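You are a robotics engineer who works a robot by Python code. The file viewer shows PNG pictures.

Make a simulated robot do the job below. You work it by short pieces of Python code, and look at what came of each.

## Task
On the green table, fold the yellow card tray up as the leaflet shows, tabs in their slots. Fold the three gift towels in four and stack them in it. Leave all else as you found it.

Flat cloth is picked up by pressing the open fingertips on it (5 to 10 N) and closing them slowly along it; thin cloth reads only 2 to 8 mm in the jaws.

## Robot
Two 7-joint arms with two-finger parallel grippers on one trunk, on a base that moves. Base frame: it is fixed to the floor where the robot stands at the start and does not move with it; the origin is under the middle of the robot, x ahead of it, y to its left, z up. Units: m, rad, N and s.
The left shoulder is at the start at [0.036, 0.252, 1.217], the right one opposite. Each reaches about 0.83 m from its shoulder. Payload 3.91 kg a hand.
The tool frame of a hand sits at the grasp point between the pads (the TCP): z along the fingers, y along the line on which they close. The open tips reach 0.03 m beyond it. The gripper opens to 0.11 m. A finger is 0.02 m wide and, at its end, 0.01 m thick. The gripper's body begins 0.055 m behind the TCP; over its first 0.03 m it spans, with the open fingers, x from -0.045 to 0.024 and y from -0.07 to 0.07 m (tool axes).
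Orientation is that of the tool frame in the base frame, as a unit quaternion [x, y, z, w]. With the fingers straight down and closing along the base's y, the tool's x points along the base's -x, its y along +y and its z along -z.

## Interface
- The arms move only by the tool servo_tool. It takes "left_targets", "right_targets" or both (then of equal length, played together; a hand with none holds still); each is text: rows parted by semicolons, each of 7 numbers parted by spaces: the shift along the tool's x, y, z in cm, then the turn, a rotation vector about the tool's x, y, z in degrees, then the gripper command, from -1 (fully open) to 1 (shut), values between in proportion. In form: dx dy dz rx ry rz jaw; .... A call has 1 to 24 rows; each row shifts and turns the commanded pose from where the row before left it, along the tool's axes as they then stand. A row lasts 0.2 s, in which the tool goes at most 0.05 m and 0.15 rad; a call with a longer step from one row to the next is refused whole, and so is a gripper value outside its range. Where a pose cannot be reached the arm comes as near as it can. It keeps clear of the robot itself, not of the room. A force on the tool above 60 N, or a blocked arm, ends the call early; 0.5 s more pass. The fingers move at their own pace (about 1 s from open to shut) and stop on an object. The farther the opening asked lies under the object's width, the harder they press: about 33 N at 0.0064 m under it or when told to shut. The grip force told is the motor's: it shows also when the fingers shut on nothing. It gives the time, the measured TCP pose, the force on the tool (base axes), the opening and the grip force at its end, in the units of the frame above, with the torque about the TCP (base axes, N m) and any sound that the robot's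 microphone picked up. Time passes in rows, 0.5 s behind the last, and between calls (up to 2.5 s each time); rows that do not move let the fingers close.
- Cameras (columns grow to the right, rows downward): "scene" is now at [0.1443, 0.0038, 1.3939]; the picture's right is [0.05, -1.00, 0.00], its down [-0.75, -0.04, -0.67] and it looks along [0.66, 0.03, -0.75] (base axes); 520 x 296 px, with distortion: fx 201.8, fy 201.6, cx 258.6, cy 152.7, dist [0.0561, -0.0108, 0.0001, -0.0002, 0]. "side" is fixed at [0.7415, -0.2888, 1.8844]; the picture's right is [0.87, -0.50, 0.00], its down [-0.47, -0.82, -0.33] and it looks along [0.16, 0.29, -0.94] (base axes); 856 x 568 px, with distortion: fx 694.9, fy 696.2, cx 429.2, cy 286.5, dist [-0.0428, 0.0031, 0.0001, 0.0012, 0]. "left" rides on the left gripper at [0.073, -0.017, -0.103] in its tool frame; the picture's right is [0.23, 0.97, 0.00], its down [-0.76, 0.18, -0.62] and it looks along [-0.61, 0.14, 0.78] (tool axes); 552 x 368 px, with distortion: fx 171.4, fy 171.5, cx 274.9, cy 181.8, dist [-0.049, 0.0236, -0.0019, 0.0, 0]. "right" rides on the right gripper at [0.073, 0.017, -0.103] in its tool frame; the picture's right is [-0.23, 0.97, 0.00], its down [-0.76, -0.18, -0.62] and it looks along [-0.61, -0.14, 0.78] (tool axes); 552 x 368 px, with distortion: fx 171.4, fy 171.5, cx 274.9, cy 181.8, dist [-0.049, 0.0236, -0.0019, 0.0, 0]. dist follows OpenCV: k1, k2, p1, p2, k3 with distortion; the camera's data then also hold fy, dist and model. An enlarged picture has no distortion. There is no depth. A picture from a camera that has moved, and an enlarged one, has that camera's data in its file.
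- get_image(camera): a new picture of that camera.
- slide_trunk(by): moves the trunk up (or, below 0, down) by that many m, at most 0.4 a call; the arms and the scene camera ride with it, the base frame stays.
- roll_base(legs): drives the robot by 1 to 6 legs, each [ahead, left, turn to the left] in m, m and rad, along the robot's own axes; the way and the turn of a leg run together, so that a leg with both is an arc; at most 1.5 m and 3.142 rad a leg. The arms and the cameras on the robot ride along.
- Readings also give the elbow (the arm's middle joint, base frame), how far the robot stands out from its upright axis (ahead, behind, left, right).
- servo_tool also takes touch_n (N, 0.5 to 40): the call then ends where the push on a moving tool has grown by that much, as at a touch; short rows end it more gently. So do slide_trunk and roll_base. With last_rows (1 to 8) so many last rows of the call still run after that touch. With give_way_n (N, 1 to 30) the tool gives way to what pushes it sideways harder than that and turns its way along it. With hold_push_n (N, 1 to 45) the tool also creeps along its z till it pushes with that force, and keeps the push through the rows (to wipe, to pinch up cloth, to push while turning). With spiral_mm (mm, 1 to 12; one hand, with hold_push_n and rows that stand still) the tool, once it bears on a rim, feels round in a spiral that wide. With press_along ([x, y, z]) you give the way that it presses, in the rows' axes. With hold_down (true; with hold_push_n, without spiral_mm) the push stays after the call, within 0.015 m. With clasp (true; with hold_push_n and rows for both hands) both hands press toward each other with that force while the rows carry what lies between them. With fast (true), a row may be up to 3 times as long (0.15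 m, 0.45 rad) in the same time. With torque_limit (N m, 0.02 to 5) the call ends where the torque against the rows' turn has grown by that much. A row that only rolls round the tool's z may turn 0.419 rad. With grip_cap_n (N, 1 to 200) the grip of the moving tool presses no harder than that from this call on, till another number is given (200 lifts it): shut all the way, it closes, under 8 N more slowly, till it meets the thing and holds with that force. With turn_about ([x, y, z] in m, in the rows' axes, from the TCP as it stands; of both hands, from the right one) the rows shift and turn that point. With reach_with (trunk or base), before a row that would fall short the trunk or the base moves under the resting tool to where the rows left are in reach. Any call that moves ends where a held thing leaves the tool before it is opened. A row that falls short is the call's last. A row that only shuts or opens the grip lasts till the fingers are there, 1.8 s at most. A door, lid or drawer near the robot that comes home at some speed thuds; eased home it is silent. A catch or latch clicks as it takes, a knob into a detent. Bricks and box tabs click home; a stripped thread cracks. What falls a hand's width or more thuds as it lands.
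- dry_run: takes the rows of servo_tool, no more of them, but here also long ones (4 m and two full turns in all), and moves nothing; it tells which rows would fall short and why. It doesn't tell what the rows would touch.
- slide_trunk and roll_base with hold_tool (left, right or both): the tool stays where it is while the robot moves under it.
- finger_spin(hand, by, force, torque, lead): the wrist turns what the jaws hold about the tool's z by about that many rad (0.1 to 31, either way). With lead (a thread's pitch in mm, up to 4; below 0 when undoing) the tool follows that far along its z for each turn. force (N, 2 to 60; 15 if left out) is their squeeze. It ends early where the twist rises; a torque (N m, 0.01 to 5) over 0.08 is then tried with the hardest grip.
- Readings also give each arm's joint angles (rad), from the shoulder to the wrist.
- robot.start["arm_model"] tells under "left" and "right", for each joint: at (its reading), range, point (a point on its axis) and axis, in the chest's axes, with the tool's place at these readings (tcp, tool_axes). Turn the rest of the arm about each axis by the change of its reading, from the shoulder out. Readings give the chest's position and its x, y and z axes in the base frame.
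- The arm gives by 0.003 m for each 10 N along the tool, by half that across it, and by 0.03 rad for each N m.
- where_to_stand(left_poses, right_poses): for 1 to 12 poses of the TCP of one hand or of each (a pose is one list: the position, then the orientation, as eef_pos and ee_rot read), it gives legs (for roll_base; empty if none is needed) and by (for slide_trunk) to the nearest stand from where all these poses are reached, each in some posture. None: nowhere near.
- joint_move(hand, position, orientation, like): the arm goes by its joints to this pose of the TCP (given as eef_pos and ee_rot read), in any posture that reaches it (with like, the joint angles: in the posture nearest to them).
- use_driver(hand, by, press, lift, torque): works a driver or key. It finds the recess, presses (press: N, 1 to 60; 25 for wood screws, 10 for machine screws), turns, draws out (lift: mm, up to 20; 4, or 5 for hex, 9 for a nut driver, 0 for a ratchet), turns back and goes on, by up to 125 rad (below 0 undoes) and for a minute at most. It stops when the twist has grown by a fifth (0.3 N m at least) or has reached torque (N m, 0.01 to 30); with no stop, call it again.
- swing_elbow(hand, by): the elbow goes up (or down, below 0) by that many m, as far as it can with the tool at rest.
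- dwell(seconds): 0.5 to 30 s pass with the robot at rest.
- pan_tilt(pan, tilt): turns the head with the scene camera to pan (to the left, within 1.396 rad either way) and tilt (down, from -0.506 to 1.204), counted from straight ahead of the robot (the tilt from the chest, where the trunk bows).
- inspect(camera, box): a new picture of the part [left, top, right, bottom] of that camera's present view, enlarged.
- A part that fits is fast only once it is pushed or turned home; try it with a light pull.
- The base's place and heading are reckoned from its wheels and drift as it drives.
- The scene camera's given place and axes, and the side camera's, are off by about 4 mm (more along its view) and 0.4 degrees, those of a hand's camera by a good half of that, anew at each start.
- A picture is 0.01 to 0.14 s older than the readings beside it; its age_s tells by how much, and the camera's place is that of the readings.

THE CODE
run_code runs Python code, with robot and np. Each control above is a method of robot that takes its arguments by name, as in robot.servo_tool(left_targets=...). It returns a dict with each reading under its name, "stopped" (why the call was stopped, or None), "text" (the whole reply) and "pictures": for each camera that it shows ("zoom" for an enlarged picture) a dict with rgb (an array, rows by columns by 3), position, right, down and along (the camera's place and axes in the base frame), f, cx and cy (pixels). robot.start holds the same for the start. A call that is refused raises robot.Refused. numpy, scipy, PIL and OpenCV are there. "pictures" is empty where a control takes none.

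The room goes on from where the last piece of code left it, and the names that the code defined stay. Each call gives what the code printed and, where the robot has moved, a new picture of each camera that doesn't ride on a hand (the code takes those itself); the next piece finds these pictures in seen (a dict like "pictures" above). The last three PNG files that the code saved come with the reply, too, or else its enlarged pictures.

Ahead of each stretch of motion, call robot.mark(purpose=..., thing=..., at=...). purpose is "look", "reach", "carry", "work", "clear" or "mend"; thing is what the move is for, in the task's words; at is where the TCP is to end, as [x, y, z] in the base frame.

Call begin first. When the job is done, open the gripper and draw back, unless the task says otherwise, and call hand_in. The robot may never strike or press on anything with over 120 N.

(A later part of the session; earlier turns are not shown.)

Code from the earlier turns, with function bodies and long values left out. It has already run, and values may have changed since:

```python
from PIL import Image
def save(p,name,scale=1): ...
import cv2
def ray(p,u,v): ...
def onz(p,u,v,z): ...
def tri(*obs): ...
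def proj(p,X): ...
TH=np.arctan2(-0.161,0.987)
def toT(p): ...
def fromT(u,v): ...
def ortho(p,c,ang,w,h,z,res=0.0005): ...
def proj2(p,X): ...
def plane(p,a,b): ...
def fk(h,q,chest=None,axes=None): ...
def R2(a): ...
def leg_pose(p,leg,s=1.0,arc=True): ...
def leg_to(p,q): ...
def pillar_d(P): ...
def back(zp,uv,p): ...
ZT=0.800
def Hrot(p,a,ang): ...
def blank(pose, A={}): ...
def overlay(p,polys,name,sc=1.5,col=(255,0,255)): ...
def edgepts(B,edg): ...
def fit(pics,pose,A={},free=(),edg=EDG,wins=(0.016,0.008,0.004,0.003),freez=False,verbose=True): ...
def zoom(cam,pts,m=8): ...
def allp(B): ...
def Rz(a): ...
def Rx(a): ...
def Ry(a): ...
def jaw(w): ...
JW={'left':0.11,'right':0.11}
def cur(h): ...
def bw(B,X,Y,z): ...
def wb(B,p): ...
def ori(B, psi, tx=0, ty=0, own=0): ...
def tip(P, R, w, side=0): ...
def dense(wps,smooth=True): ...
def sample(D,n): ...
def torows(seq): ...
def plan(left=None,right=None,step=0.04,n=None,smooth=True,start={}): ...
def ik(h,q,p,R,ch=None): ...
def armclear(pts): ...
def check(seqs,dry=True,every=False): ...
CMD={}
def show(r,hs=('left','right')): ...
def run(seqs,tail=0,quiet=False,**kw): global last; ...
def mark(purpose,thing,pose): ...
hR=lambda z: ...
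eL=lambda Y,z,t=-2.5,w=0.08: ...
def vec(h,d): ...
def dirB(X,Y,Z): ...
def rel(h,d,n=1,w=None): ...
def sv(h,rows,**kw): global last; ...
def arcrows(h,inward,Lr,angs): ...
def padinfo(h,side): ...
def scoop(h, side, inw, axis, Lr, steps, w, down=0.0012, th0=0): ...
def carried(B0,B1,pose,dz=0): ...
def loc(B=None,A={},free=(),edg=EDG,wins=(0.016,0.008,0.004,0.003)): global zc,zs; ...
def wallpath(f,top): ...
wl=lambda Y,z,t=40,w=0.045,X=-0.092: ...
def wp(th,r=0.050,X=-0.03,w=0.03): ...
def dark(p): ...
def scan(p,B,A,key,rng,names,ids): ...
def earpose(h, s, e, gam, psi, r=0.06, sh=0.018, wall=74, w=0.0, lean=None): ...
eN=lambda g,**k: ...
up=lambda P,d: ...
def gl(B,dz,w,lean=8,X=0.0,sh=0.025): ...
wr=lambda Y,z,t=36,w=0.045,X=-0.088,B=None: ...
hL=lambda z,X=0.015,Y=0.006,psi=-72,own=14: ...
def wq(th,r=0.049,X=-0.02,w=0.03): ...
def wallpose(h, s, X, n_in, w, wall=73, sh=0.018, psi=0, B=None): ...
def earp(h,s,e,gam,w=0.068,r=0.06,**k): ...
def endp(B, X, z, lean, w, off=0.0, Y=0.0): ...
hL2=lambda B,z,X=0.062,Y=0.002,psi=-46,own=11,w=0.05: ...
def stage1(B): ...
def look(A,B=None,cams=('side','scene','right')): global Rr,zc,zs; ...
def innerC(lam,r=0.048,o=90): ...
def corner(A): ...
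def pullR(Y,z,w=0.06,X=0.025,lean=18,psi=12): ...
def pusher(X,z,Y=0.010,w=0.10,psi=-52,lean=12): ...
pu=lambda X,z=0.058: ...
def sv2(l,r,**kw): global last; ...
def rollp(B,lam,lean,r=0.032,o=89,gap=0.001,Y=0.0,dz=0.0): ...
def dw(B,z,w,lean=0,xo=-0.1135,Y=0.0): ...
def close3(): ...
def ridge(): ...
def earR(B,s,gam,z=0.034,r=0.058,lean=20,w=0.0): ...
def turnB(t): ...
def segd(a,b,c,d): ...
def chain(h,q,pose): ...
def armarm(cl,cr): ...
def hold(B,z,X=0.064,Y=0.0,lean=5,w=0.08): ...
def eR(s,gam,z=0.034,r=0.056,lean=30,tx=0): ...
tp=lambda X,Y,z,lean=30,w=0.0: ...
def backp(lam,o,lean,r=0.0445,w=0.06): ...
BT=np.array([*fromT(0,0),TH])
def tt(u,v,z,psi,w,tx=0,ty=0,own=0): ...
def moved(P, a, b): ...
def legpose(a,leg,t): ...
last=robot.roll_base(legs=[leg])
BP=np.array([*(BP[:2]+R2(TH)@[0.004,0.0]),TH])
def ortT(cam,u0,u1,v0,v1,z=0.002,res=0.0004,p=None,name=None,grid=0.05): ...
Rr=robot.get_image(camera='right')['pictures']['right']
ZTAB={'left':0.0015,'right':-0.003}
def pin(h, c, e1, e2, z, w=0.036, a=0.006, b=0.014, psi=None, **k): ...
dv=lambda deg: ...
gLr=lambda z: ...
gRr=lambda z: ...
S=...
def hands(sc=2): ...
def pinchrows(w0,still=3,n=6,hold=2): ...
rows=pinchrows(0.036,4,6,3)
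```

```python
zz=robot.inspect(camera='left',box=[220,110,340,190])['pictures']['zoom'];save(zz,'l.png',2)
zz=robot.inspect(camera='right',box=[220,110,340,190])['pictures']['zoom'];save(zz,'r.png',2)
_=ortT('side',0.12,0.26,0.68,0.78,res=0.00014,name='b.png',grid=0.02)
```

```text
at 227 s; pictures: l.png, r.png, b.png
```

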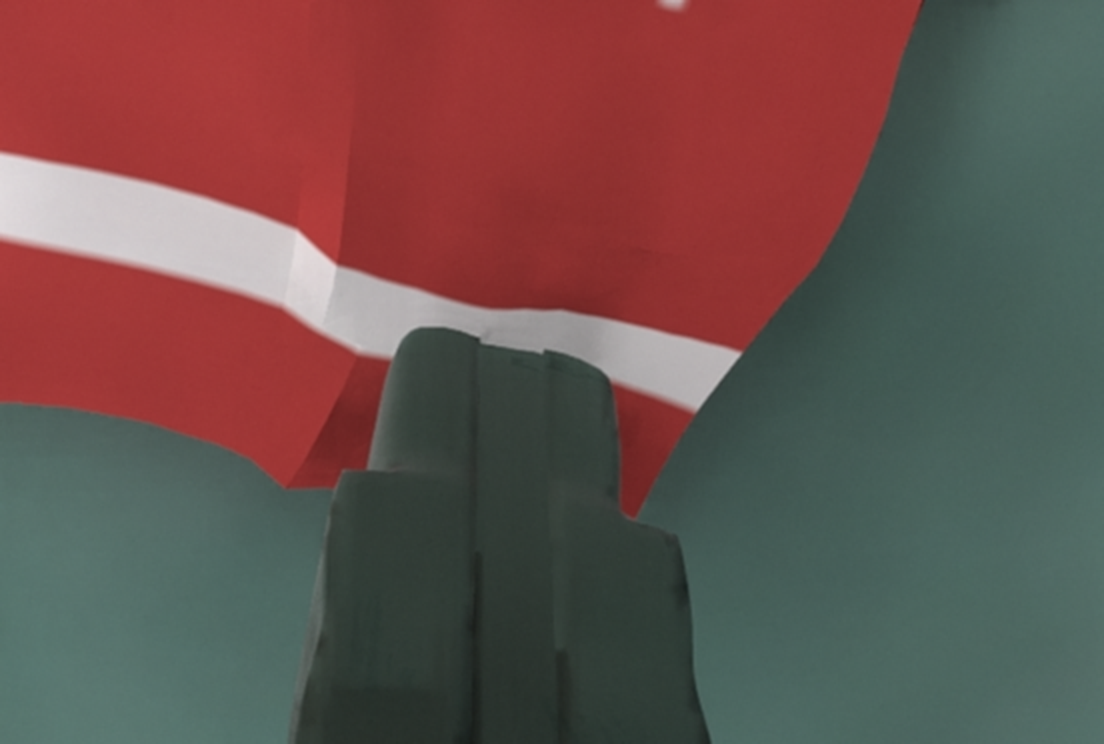

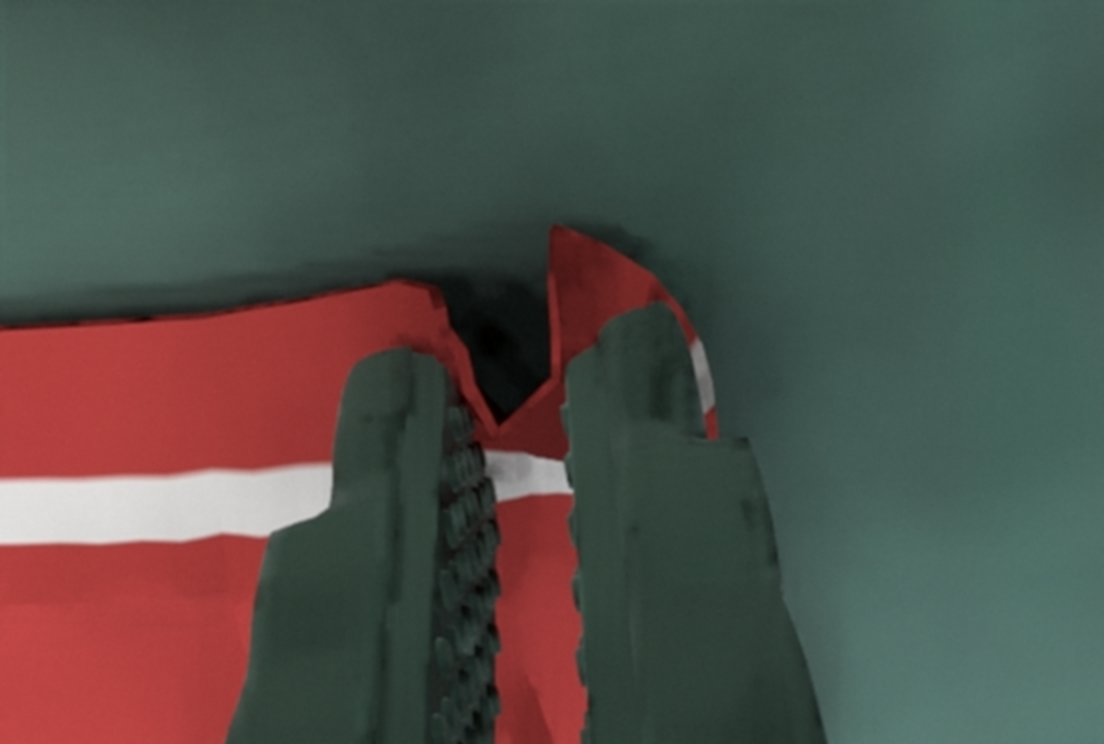

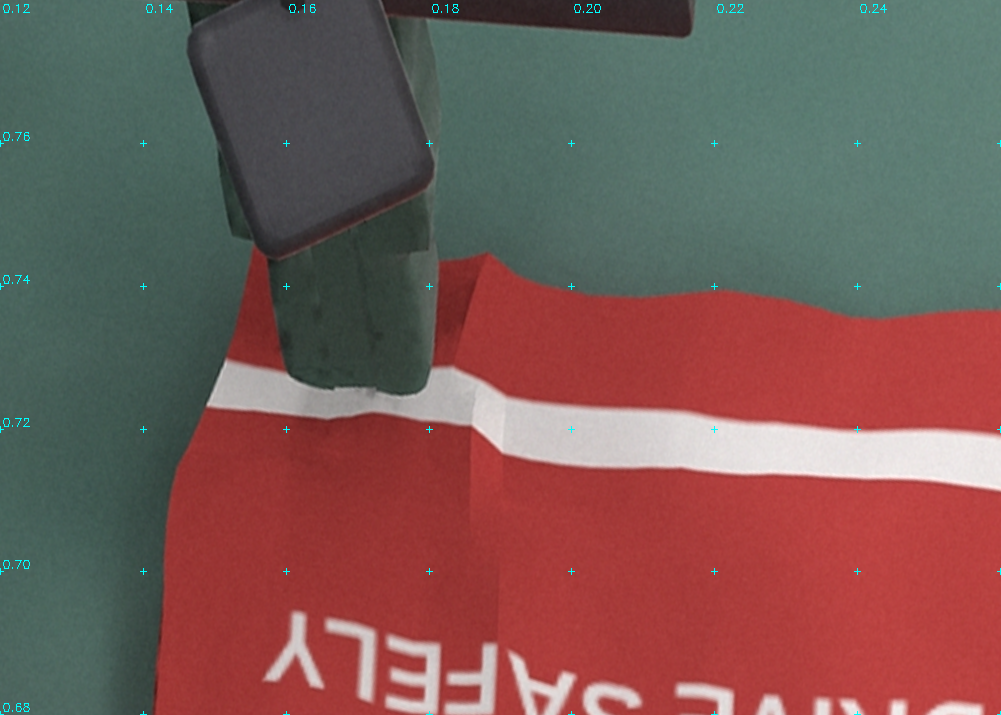

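```python
p,R,_=cur('left')
g=pin('left',(0.152,0.746),dv(-8),dv(-95),0.008,w=0.056,a=0.006,b=0.014,psi=85)
S={'left':[(p-[0,0,0.002],R,0.0),(p+[0,0,0.007],R,0.0),((p+g[0])/2+[0,0,0.005],R,0.03),g,g,g]}
mark('mend','red gift towel: left near corner',g)
run(S)
save(robot.get_image(camera='left')['pictures']['left'],'l.png',2)
_=ortT('side',0.12,0.30,0.66,0.78,res=0.00018,name='b.png',grid=0.02)
```

```text
left pos [0.7518, 0.5435, 0.8383] tipB [ 10.7 404.2   8.3] F [0.0, 0.4, 0.0] Fb [-0.1  0.4] T [-0.06, 0.01, 0.01] open 0.0557 0.1 q [ 1.41  0.45 -1.48  1.51 -1.98  1.44 -0.61] pillar 1.024
  >> left_mean force: [0.12, 0.21, -0.2]
  >> right_mean force: [-0.35, 0.86, 6.1]
  >> left joints allow a turn about the tool's z of: [2.443, -4.189]
at 228 s; pictures: scene, side, l.png, b.png
```

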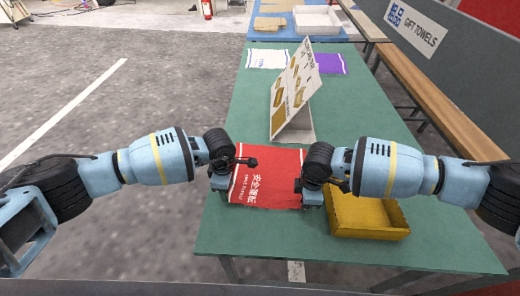

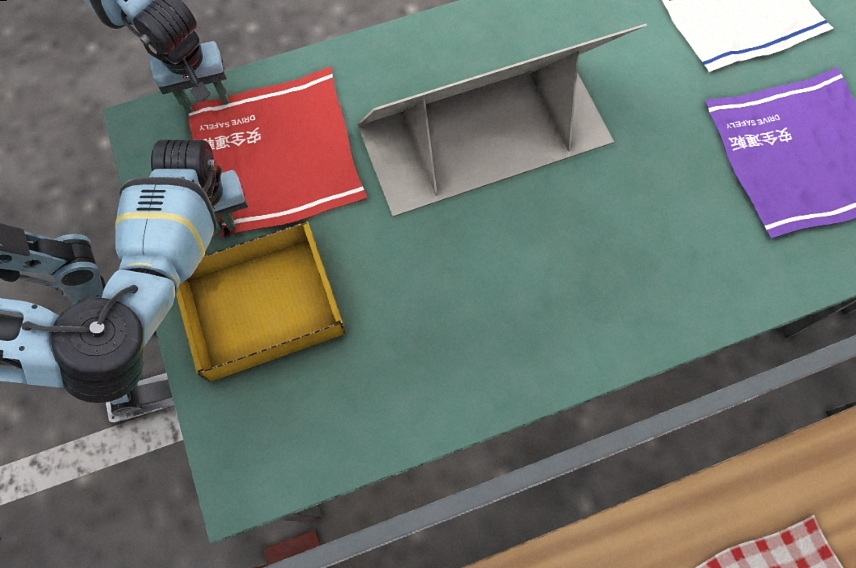

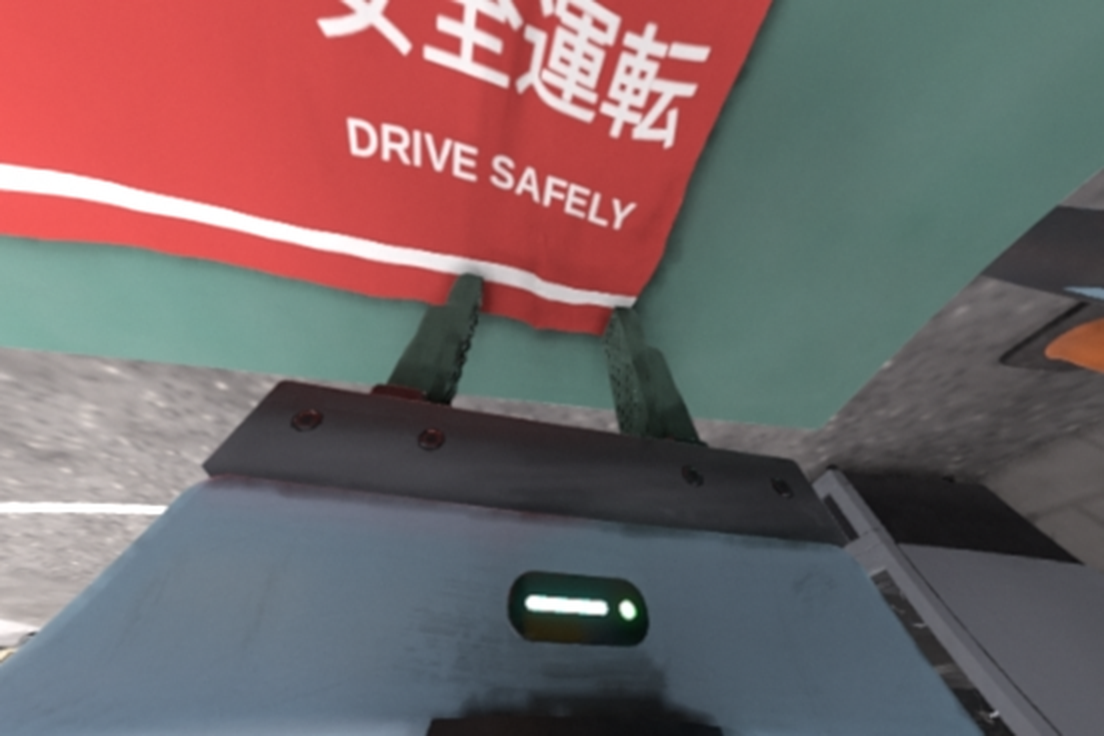

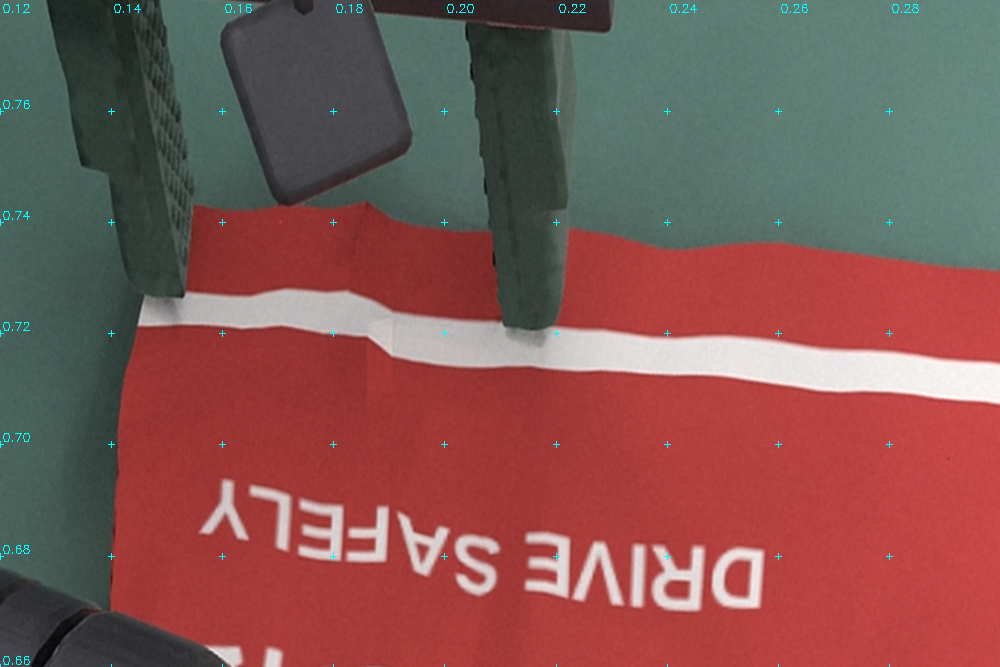

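```python
rows=pinchrows(0.056,3,8,3)
mark('mend','red gift towel: pinch the left near corner',cur('left')[0]-[0,0,0.006])
r=sv('left',rows,hold_push_n=7);JW['left']=0.0;show(last,['right'])
zz=robot.inspect(camera='left',box=[200,90,360,196])['pictures']['zoom'];save(zz,'l.png',2)
_=ortT('side',0.05,0.47,0.42,0.79,name='b.png')
```

```text
left pos [0.7522, 0.543, 0.8324] tipB [ 11.3 403.5   2.4] F [-0.5, -0.5, 7.4] Fb [-0.4 -0.6] T [-0.06, 0.02, 0.01] open 0.0124 31.0 q [ 1.4   0.45 -1.48  1.49 -1.98  1.42 -0.61] pillar 1.024
  >> left_mean force: [-0.08, 0.07, 6.28]
  >> right_mean force: [0.39, 0.72, 6.42]
  >> left joints allow a turn about the tool's z of: [2.443, -4.189]
right pos [0.682, 0.3048, 0.8279] tipB [-19.7 157.2  -2.1] F [1.0, 1.1, 6.4] Fb [0.8 1.2] T [0.02, 0.05, -0.01] open 0.0091 30.7 q [ 1.52  0.5  -1.71  1.63  1.24 -1.3  -0.36] pillar 0.267
  >> left_mean force: [-0.08, 0.07, 6.28]
  >> right_mean force: [0.39, 0.72, 6.42]
  >> left joints allow a turn about the tool's z of: [2.443, -4.189]
at 233 s; pictures: scene, side, l.png, b.png
```

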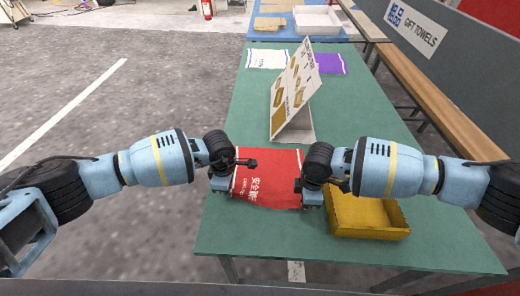

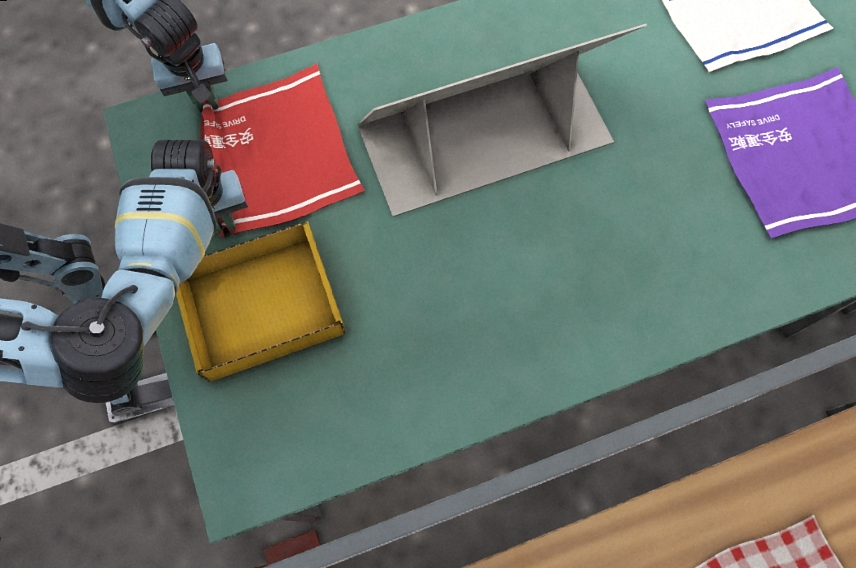

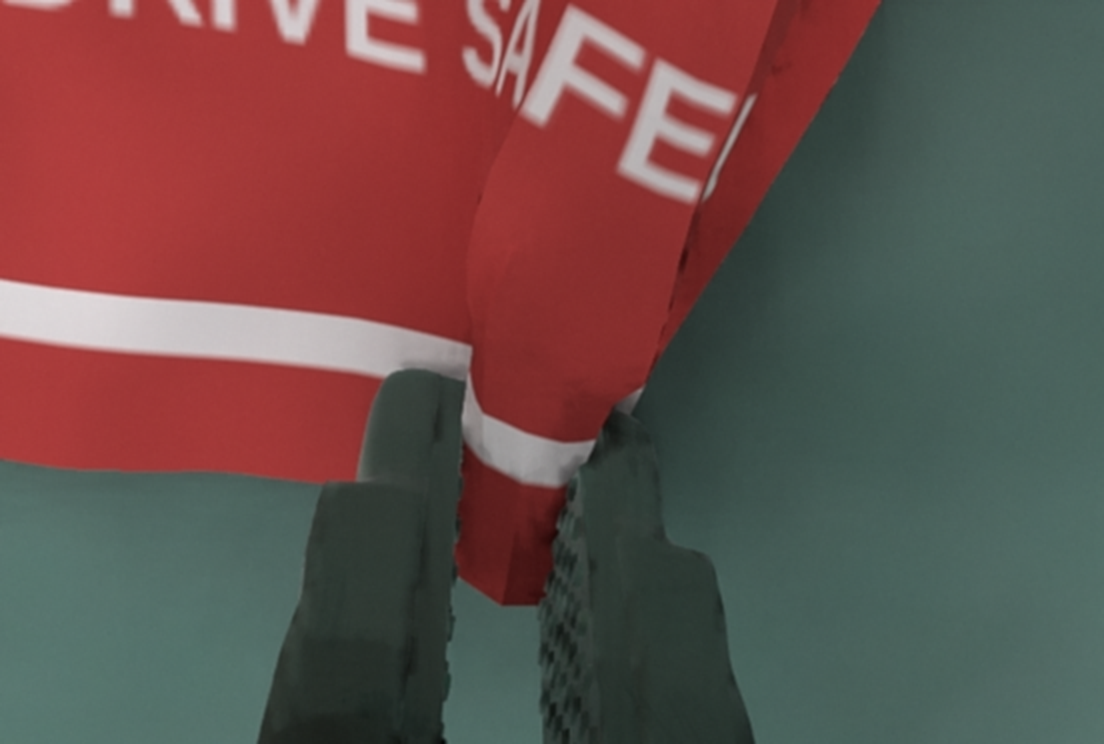

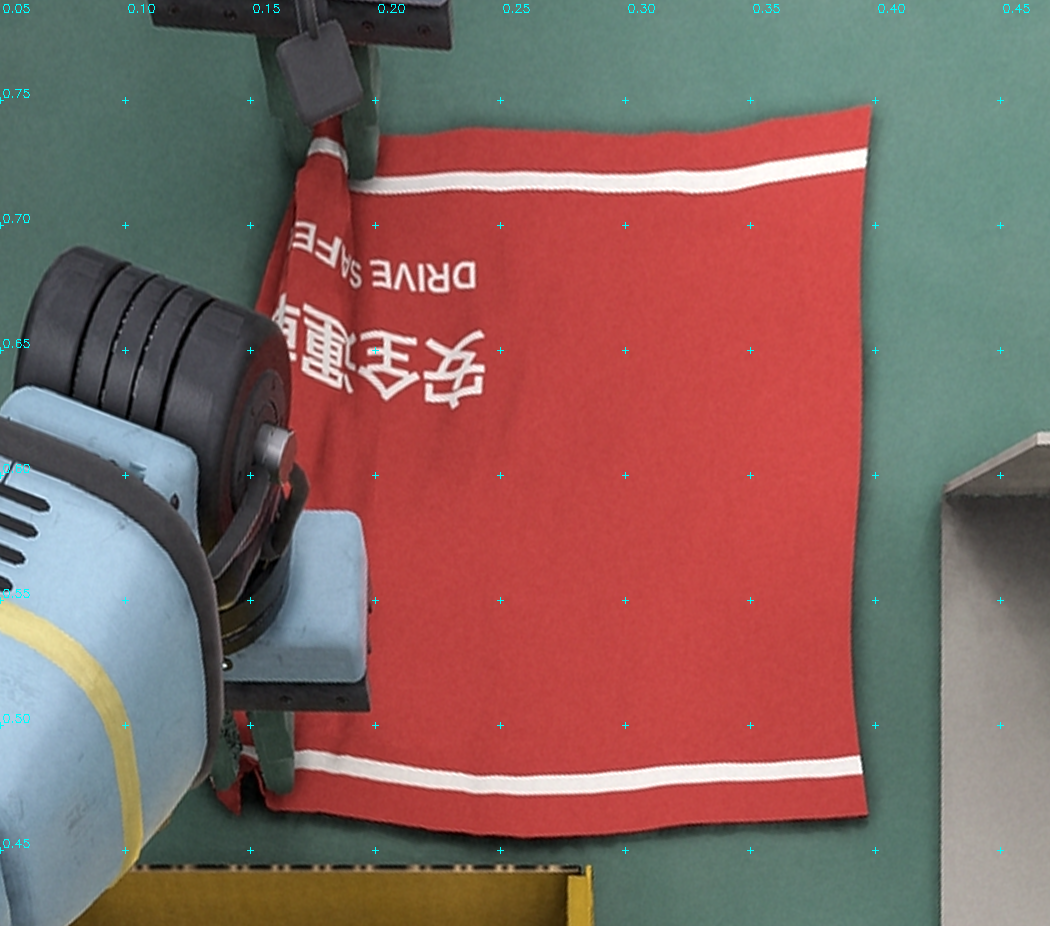

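```python
def sh(P,du,dv_,dz,w=None,dpsi=0): return (P[0]+np.r_[R2(TH)@[du,dv_],dz],Rz(dpsi)@P[1],P[2] if w is None else w)
L0,R0=cur('left'),cur('right')
path=[(-0.008,0.018),(-0.04,0.065),(-0.068,0.11)]
S=plan(left=[sh(L0,a,0,b) for a,b in path],right=[sh(R0,a,0,b) for a,b in path],start={'left':sh(L0,0,0,-0.002),'right':sh(R0,0,0,-0.002)},step=0.017);check(S,dry=False)
mark('work','red gift towel: lift the near edge',S['right'][-1])
run(S)
def views(u0,u1,v0,v1,z=0.12,cams=('side','scene')):
    pts=[bw(BT,u,v,zz) for u in(u0,u1) for v in(v0,v1) for zz in(0,z)]
    for c,n in zip(cams,('a.png','b.png','c.png')):
        if c in('side','scene'): save(zoom(c,pts,4),n,1.3 if c=='side' else 2.1)
        else: save(robot.get_image(camera=c)['pictures'][c],n,2)
views(0.05,0.32,0.44,0.77,cams=('side','scene','right'))
```

```text
left rows 8 ikerr 0.0000 pillar 0.783 q [ 1.51  0.58 -1.4   1.92 -1.86  1.64 -0.36] elbow [0.01 1.02] 1.12 ext 0.416
right rows 8 ikerr 0.0000 pillar 0.230 q [ 1.67  0.63 -1.63  2.04  1.35 -1.49 -0.12] elbow [0.01 0.18] 1.16 ext 0.386
left pos [0.6856, 0.5541, 0.9412] tipB [-56.3 403.9 111.2] F [-0.1, -0.4, -0.6] Fb [-0.  -0.4] T [0.02, 0.0, 0.01] open 0.0122 31.0 q [ 1.51  0.58 -1.4   1.92 -1.87  1.64 -0.36] pillar 1.063
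right pos [0.6148, 0.3148, 0.9371] tipB [-87.7 156.3 107.1] F [0.2, 0.5, -0.2] Fb [0.1 0.5] T [-0.03, 0.0, 0.0] open 0.009 30.0 q [ 1.67  0.63 -1.63  2.04  1.35 -1.49 -0.12] pillar 0.229
  >> left joints allow a turn about the tool's z of: [2.618, -3.491]
  >> right joints allow a turn about the tool's z of: [3.142, -2.793]
at 235 s; pictures: scene, side, a.png, b.png, c.png
```

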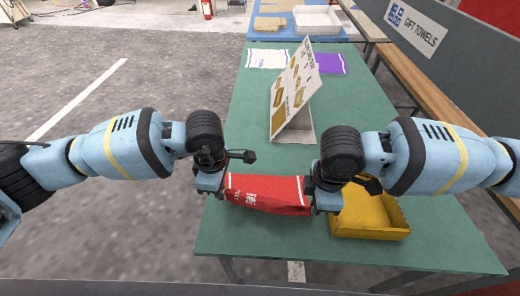

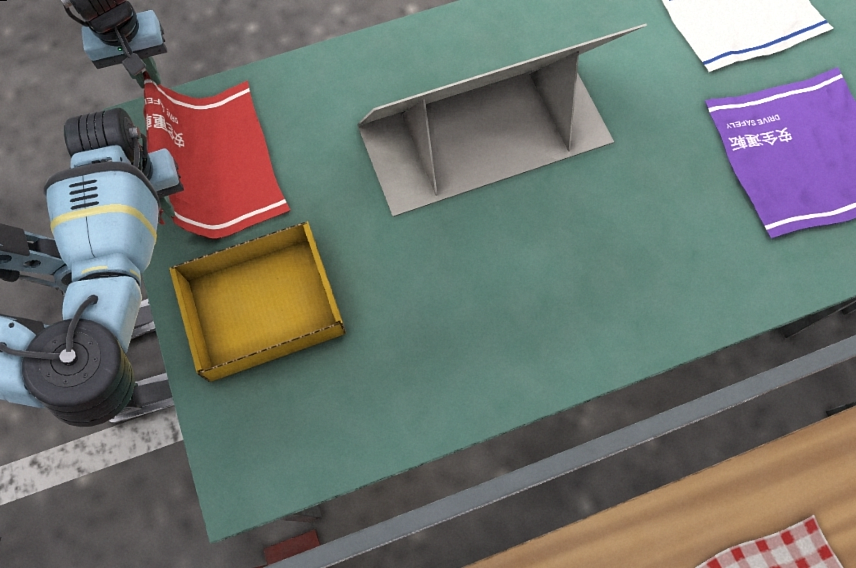

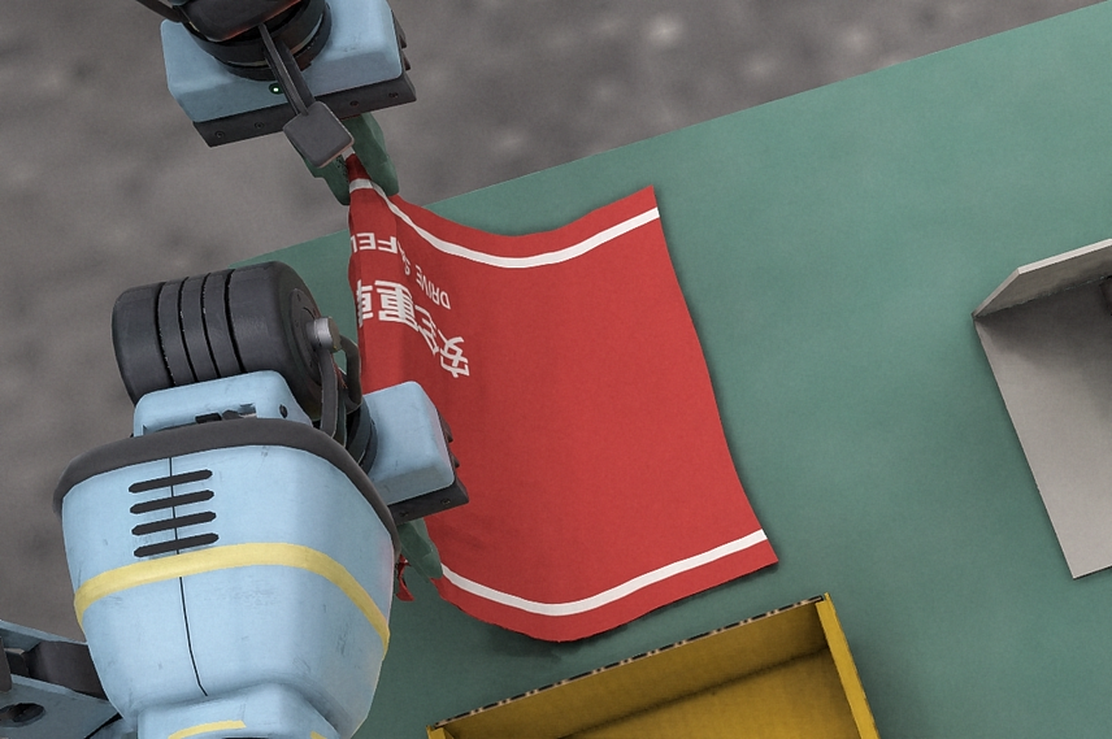

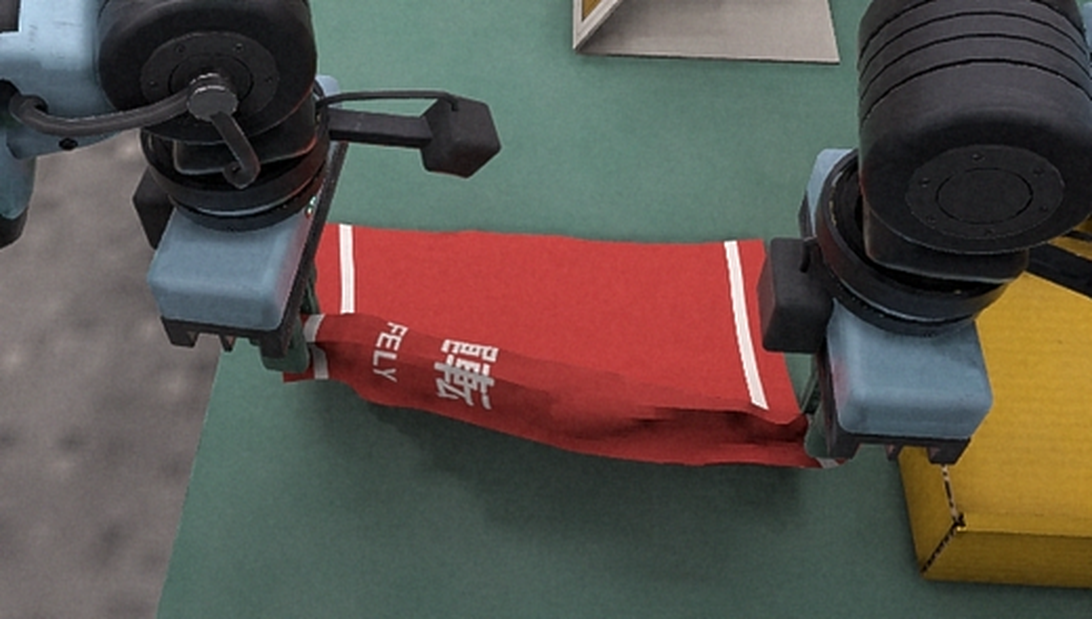

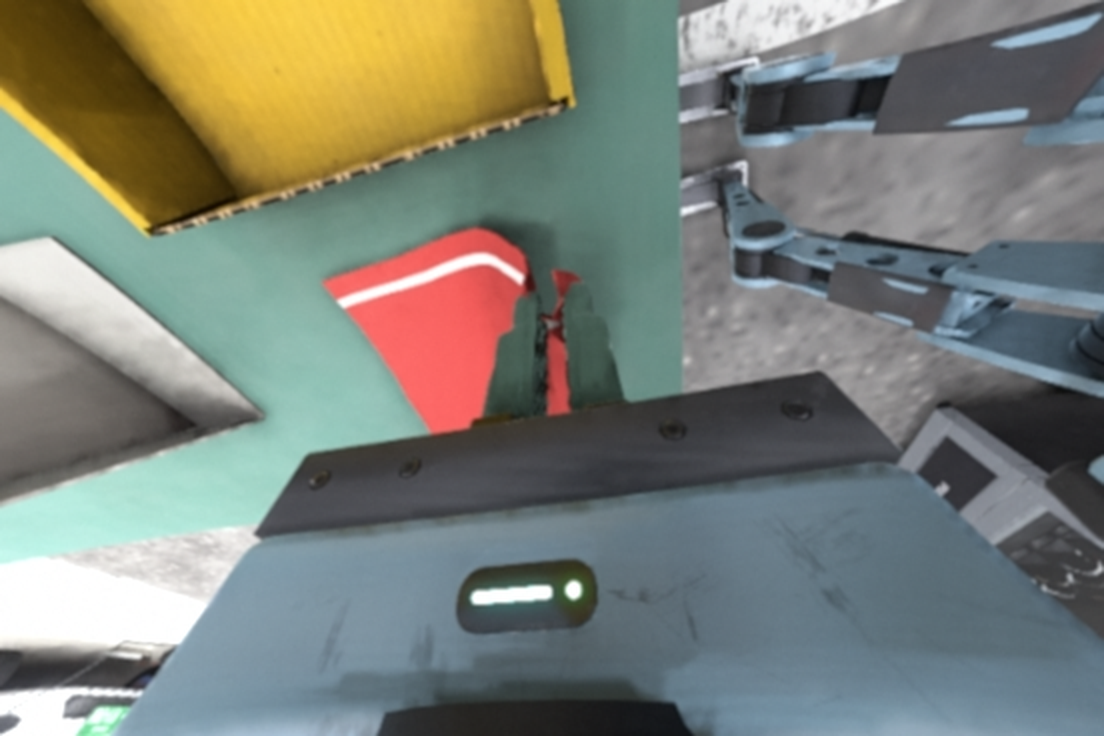

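```python
_=ortT('side',0.12,0.34,0.43,0.78,name='a.png',grid=0.02)
_=ortT('scene',0.12,0.34,0.43,0.78,name='b.png',grid=0.02)
for h in('left','right'): print(h,(wb(BT,cur(h)[0]+cur(h)[1][:,2]*0.03)).round(4))
```

```text
left [0.1167 0.7269 0.1112]
right [0.0853 0.4793 0.1071]
at 235 s; pictures: a.png, b.png
```

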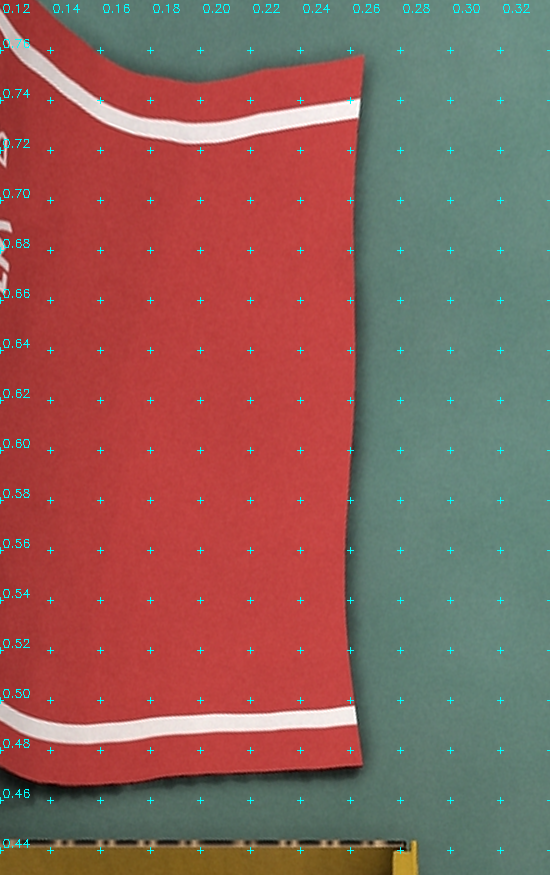

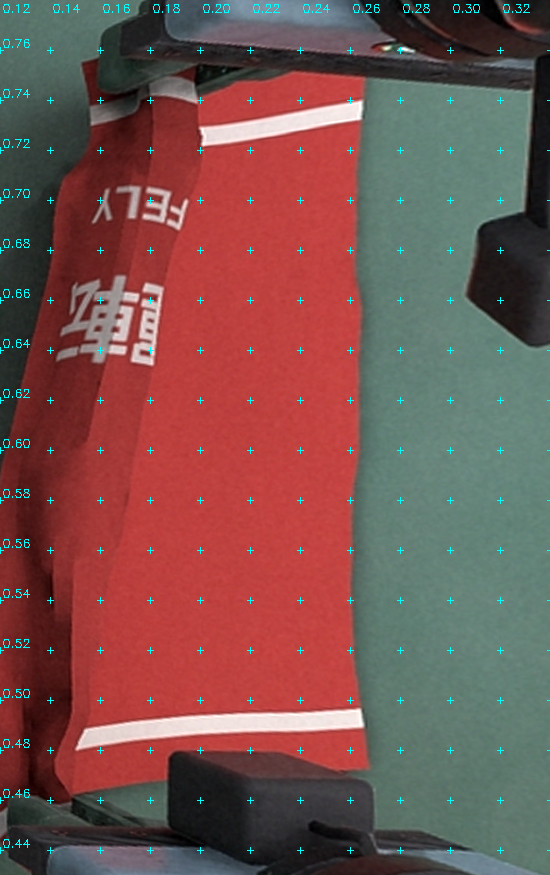

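```python
def tq(h,u,v,z,psi,w=0.0,**k): return tt(u,v,z+ZTAB[h],psi,w,**k)
Lw=[tq('left',0.146,0.731,0.092,86,ty=4),tq('left',0.175,0.736,0.055,87,ty=10),tq('left',0.184,0.739,0.019,88,ty=15)]
Rw=[tq('right',0.14,0.483,0.103,89,ty=4),tq('right',0.193,0.488,0.064,89,ty=10),tq('right',0.216,0.491,0.019,89,ty=15)]
S=plan(left=Lw,right=Rw,step=0.018);check(S)
mark('work','red gift towel: first fold',Rw[-1])
run(S)
views(0.05,0.32,0.44,0.77,z=0.06,cams=('side','scene','right'))
```

```text
left rows 10 ikerr 0.0000 pillar 0.787 q [ 1.44  0.37 -1.43  1.24 -1.74  1.6  -0.75] elbow [0.02 0.95] 1.09 ext 0.555
right rows 10 ikerr 0.0000 pillar 0.236 q [ 1.56  0.25 -1.62  1.01  1.57 -1.49 -0.79] elbow [0.05 0.3 ] 1.11 ext 0.589
every row is in reach
left pos [0.7614, 0.5534, 0.8494] tipB [ 10.6 415.4  20.5] F [0.4, 0.1, -0.4] Fb [0.4 0.2] T [-0.07, 0.09, 0.03] open 0.0124 30.4 q [ 1.44  0.37 -1.43  1.24 -1.74  1.6  -0.75] pillar 0.998
right pos [0.7534, 0.3049, 0.8451] tipB [ 43.  168.8  16.1] F [0.3, 0.1, 0.2] Fb [0.3 0.1] T [0.03, 0.02, -0.01] open 0.009 30.4 q [ 1.55  0.25 -1.61  1.01  1.55 -1.5  -0.78] pillar 0.352
  >> left joints allow a turn about the tool's z of: [2.269, -3.84]
  >> right joints allow a turn about the tool's z of: [3.665, -2.094]
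at 237 s; pictures: scene, side, a.png, b.png, c.png
```

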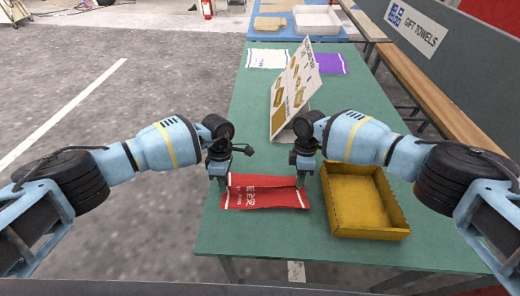

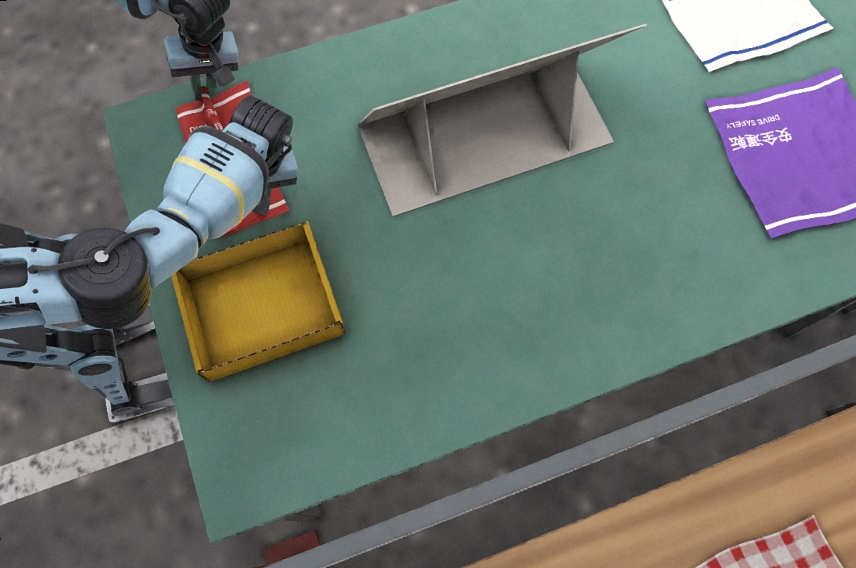

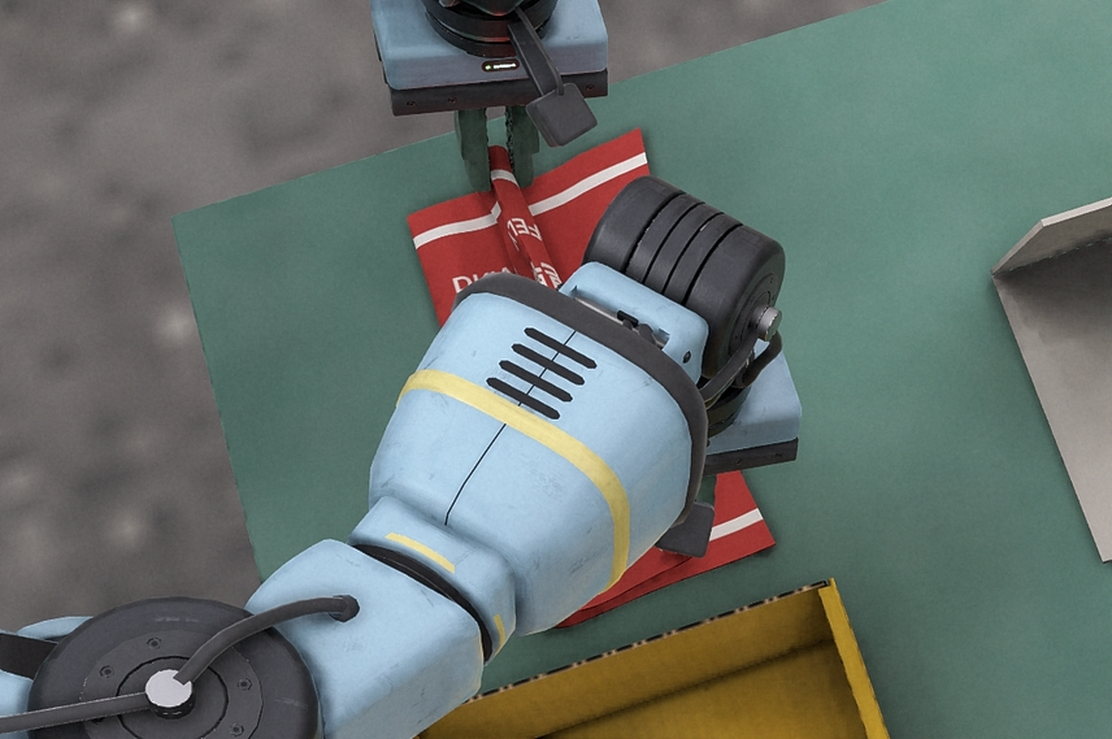

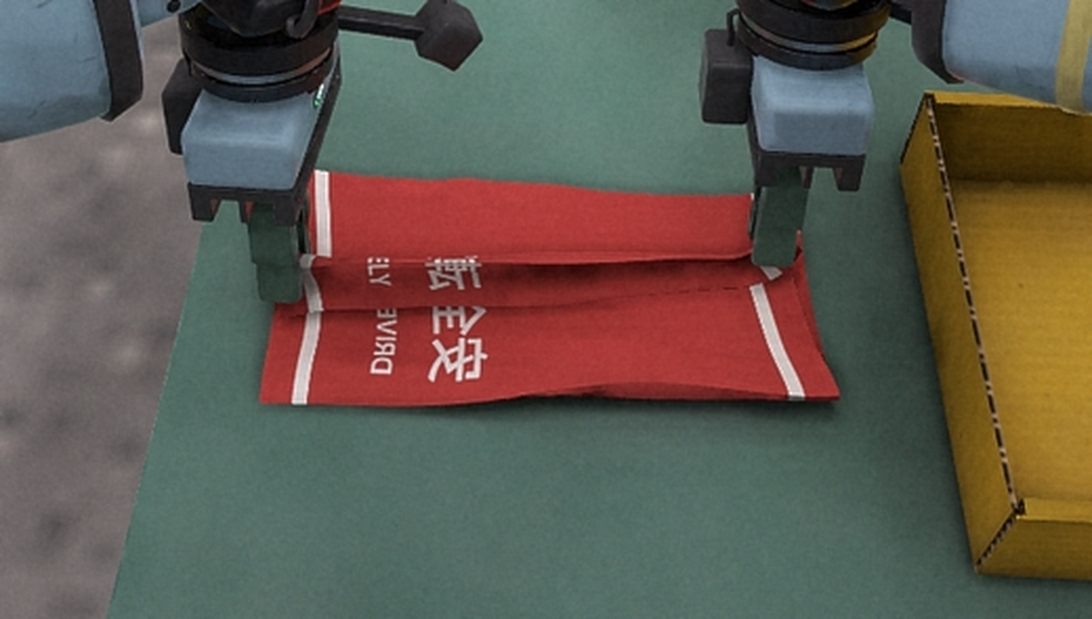

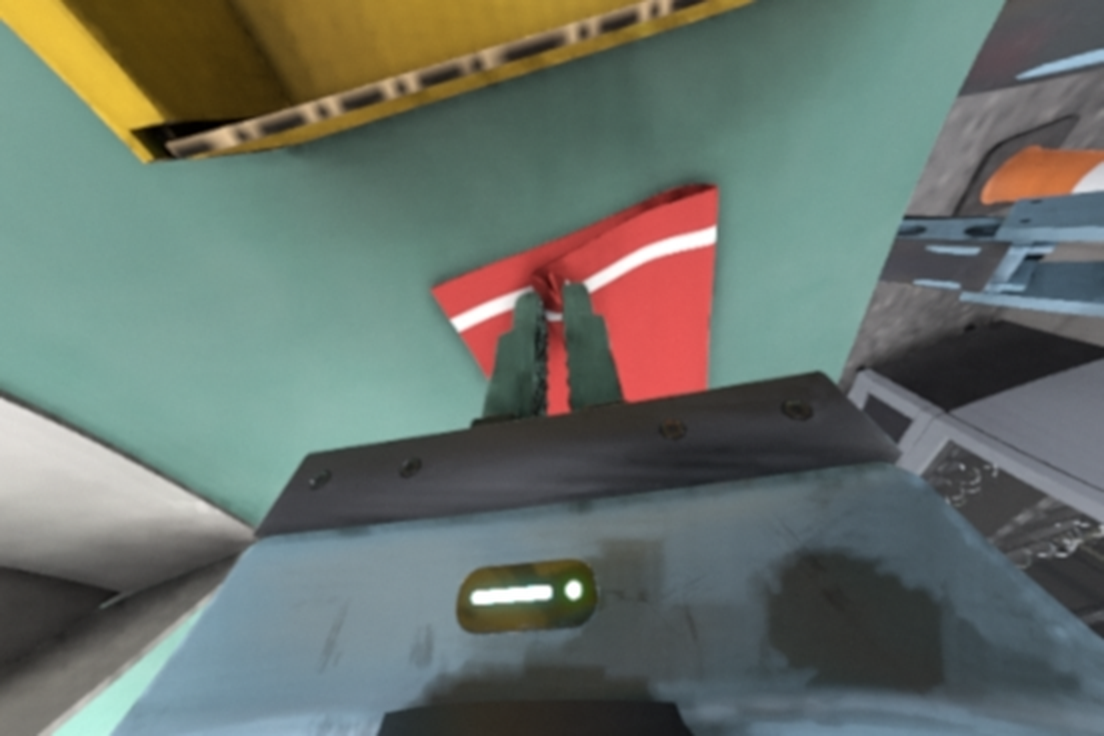

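```python
def release(h,w=0.05,d=0.07,n=3):
    P=CMD[h];o=(P[0],P[1],w)
    return [P,o,o]+[(P[0]-P[1][:,2]*d*(i+1)/n,P[1],w) for i in range(n)]
S={h:release(h) for h in('left','right')}
mark('clear','red gift towel',S['right'][-1])
run(S)
views(0.08,0.30,0.45,0.77,z=0.03,cams=('side','scene','right'))
```

```text
left pos [0.7793, 0.5502, 0.9165] tipB [ 28.9 415.1  87.5] F [0.1, 0.0, -0.1] Fb [0.1 0. ] T [-0.01, 0.03, 0.0] open 0.0503 0.1 q [ 1.54  0.37 -1.38  1.24 -1.68  1.71 -0.74] pillar 0.998
right pos [0.7714, 0.3019, 0.9122] tipB [ 61.3 168.8  83.2] F [0.1, 0.2, 0.5] Fb [0.1 0.2] T [-0.04, -0.01, 0.0] open 0.0505 0.1 q [ 1.66  0.25 -1.58  1.02  1.61 -1.6  -0.78] pillar 0.353
  >> left joints allow a turn about the tool's z of: [2.269, -3.84]
  >> right joints allow a turn about the tool's z of: [3.84, -2.094]
at 239 s; pictures: scene, side, a.png, b.png, c.png
```

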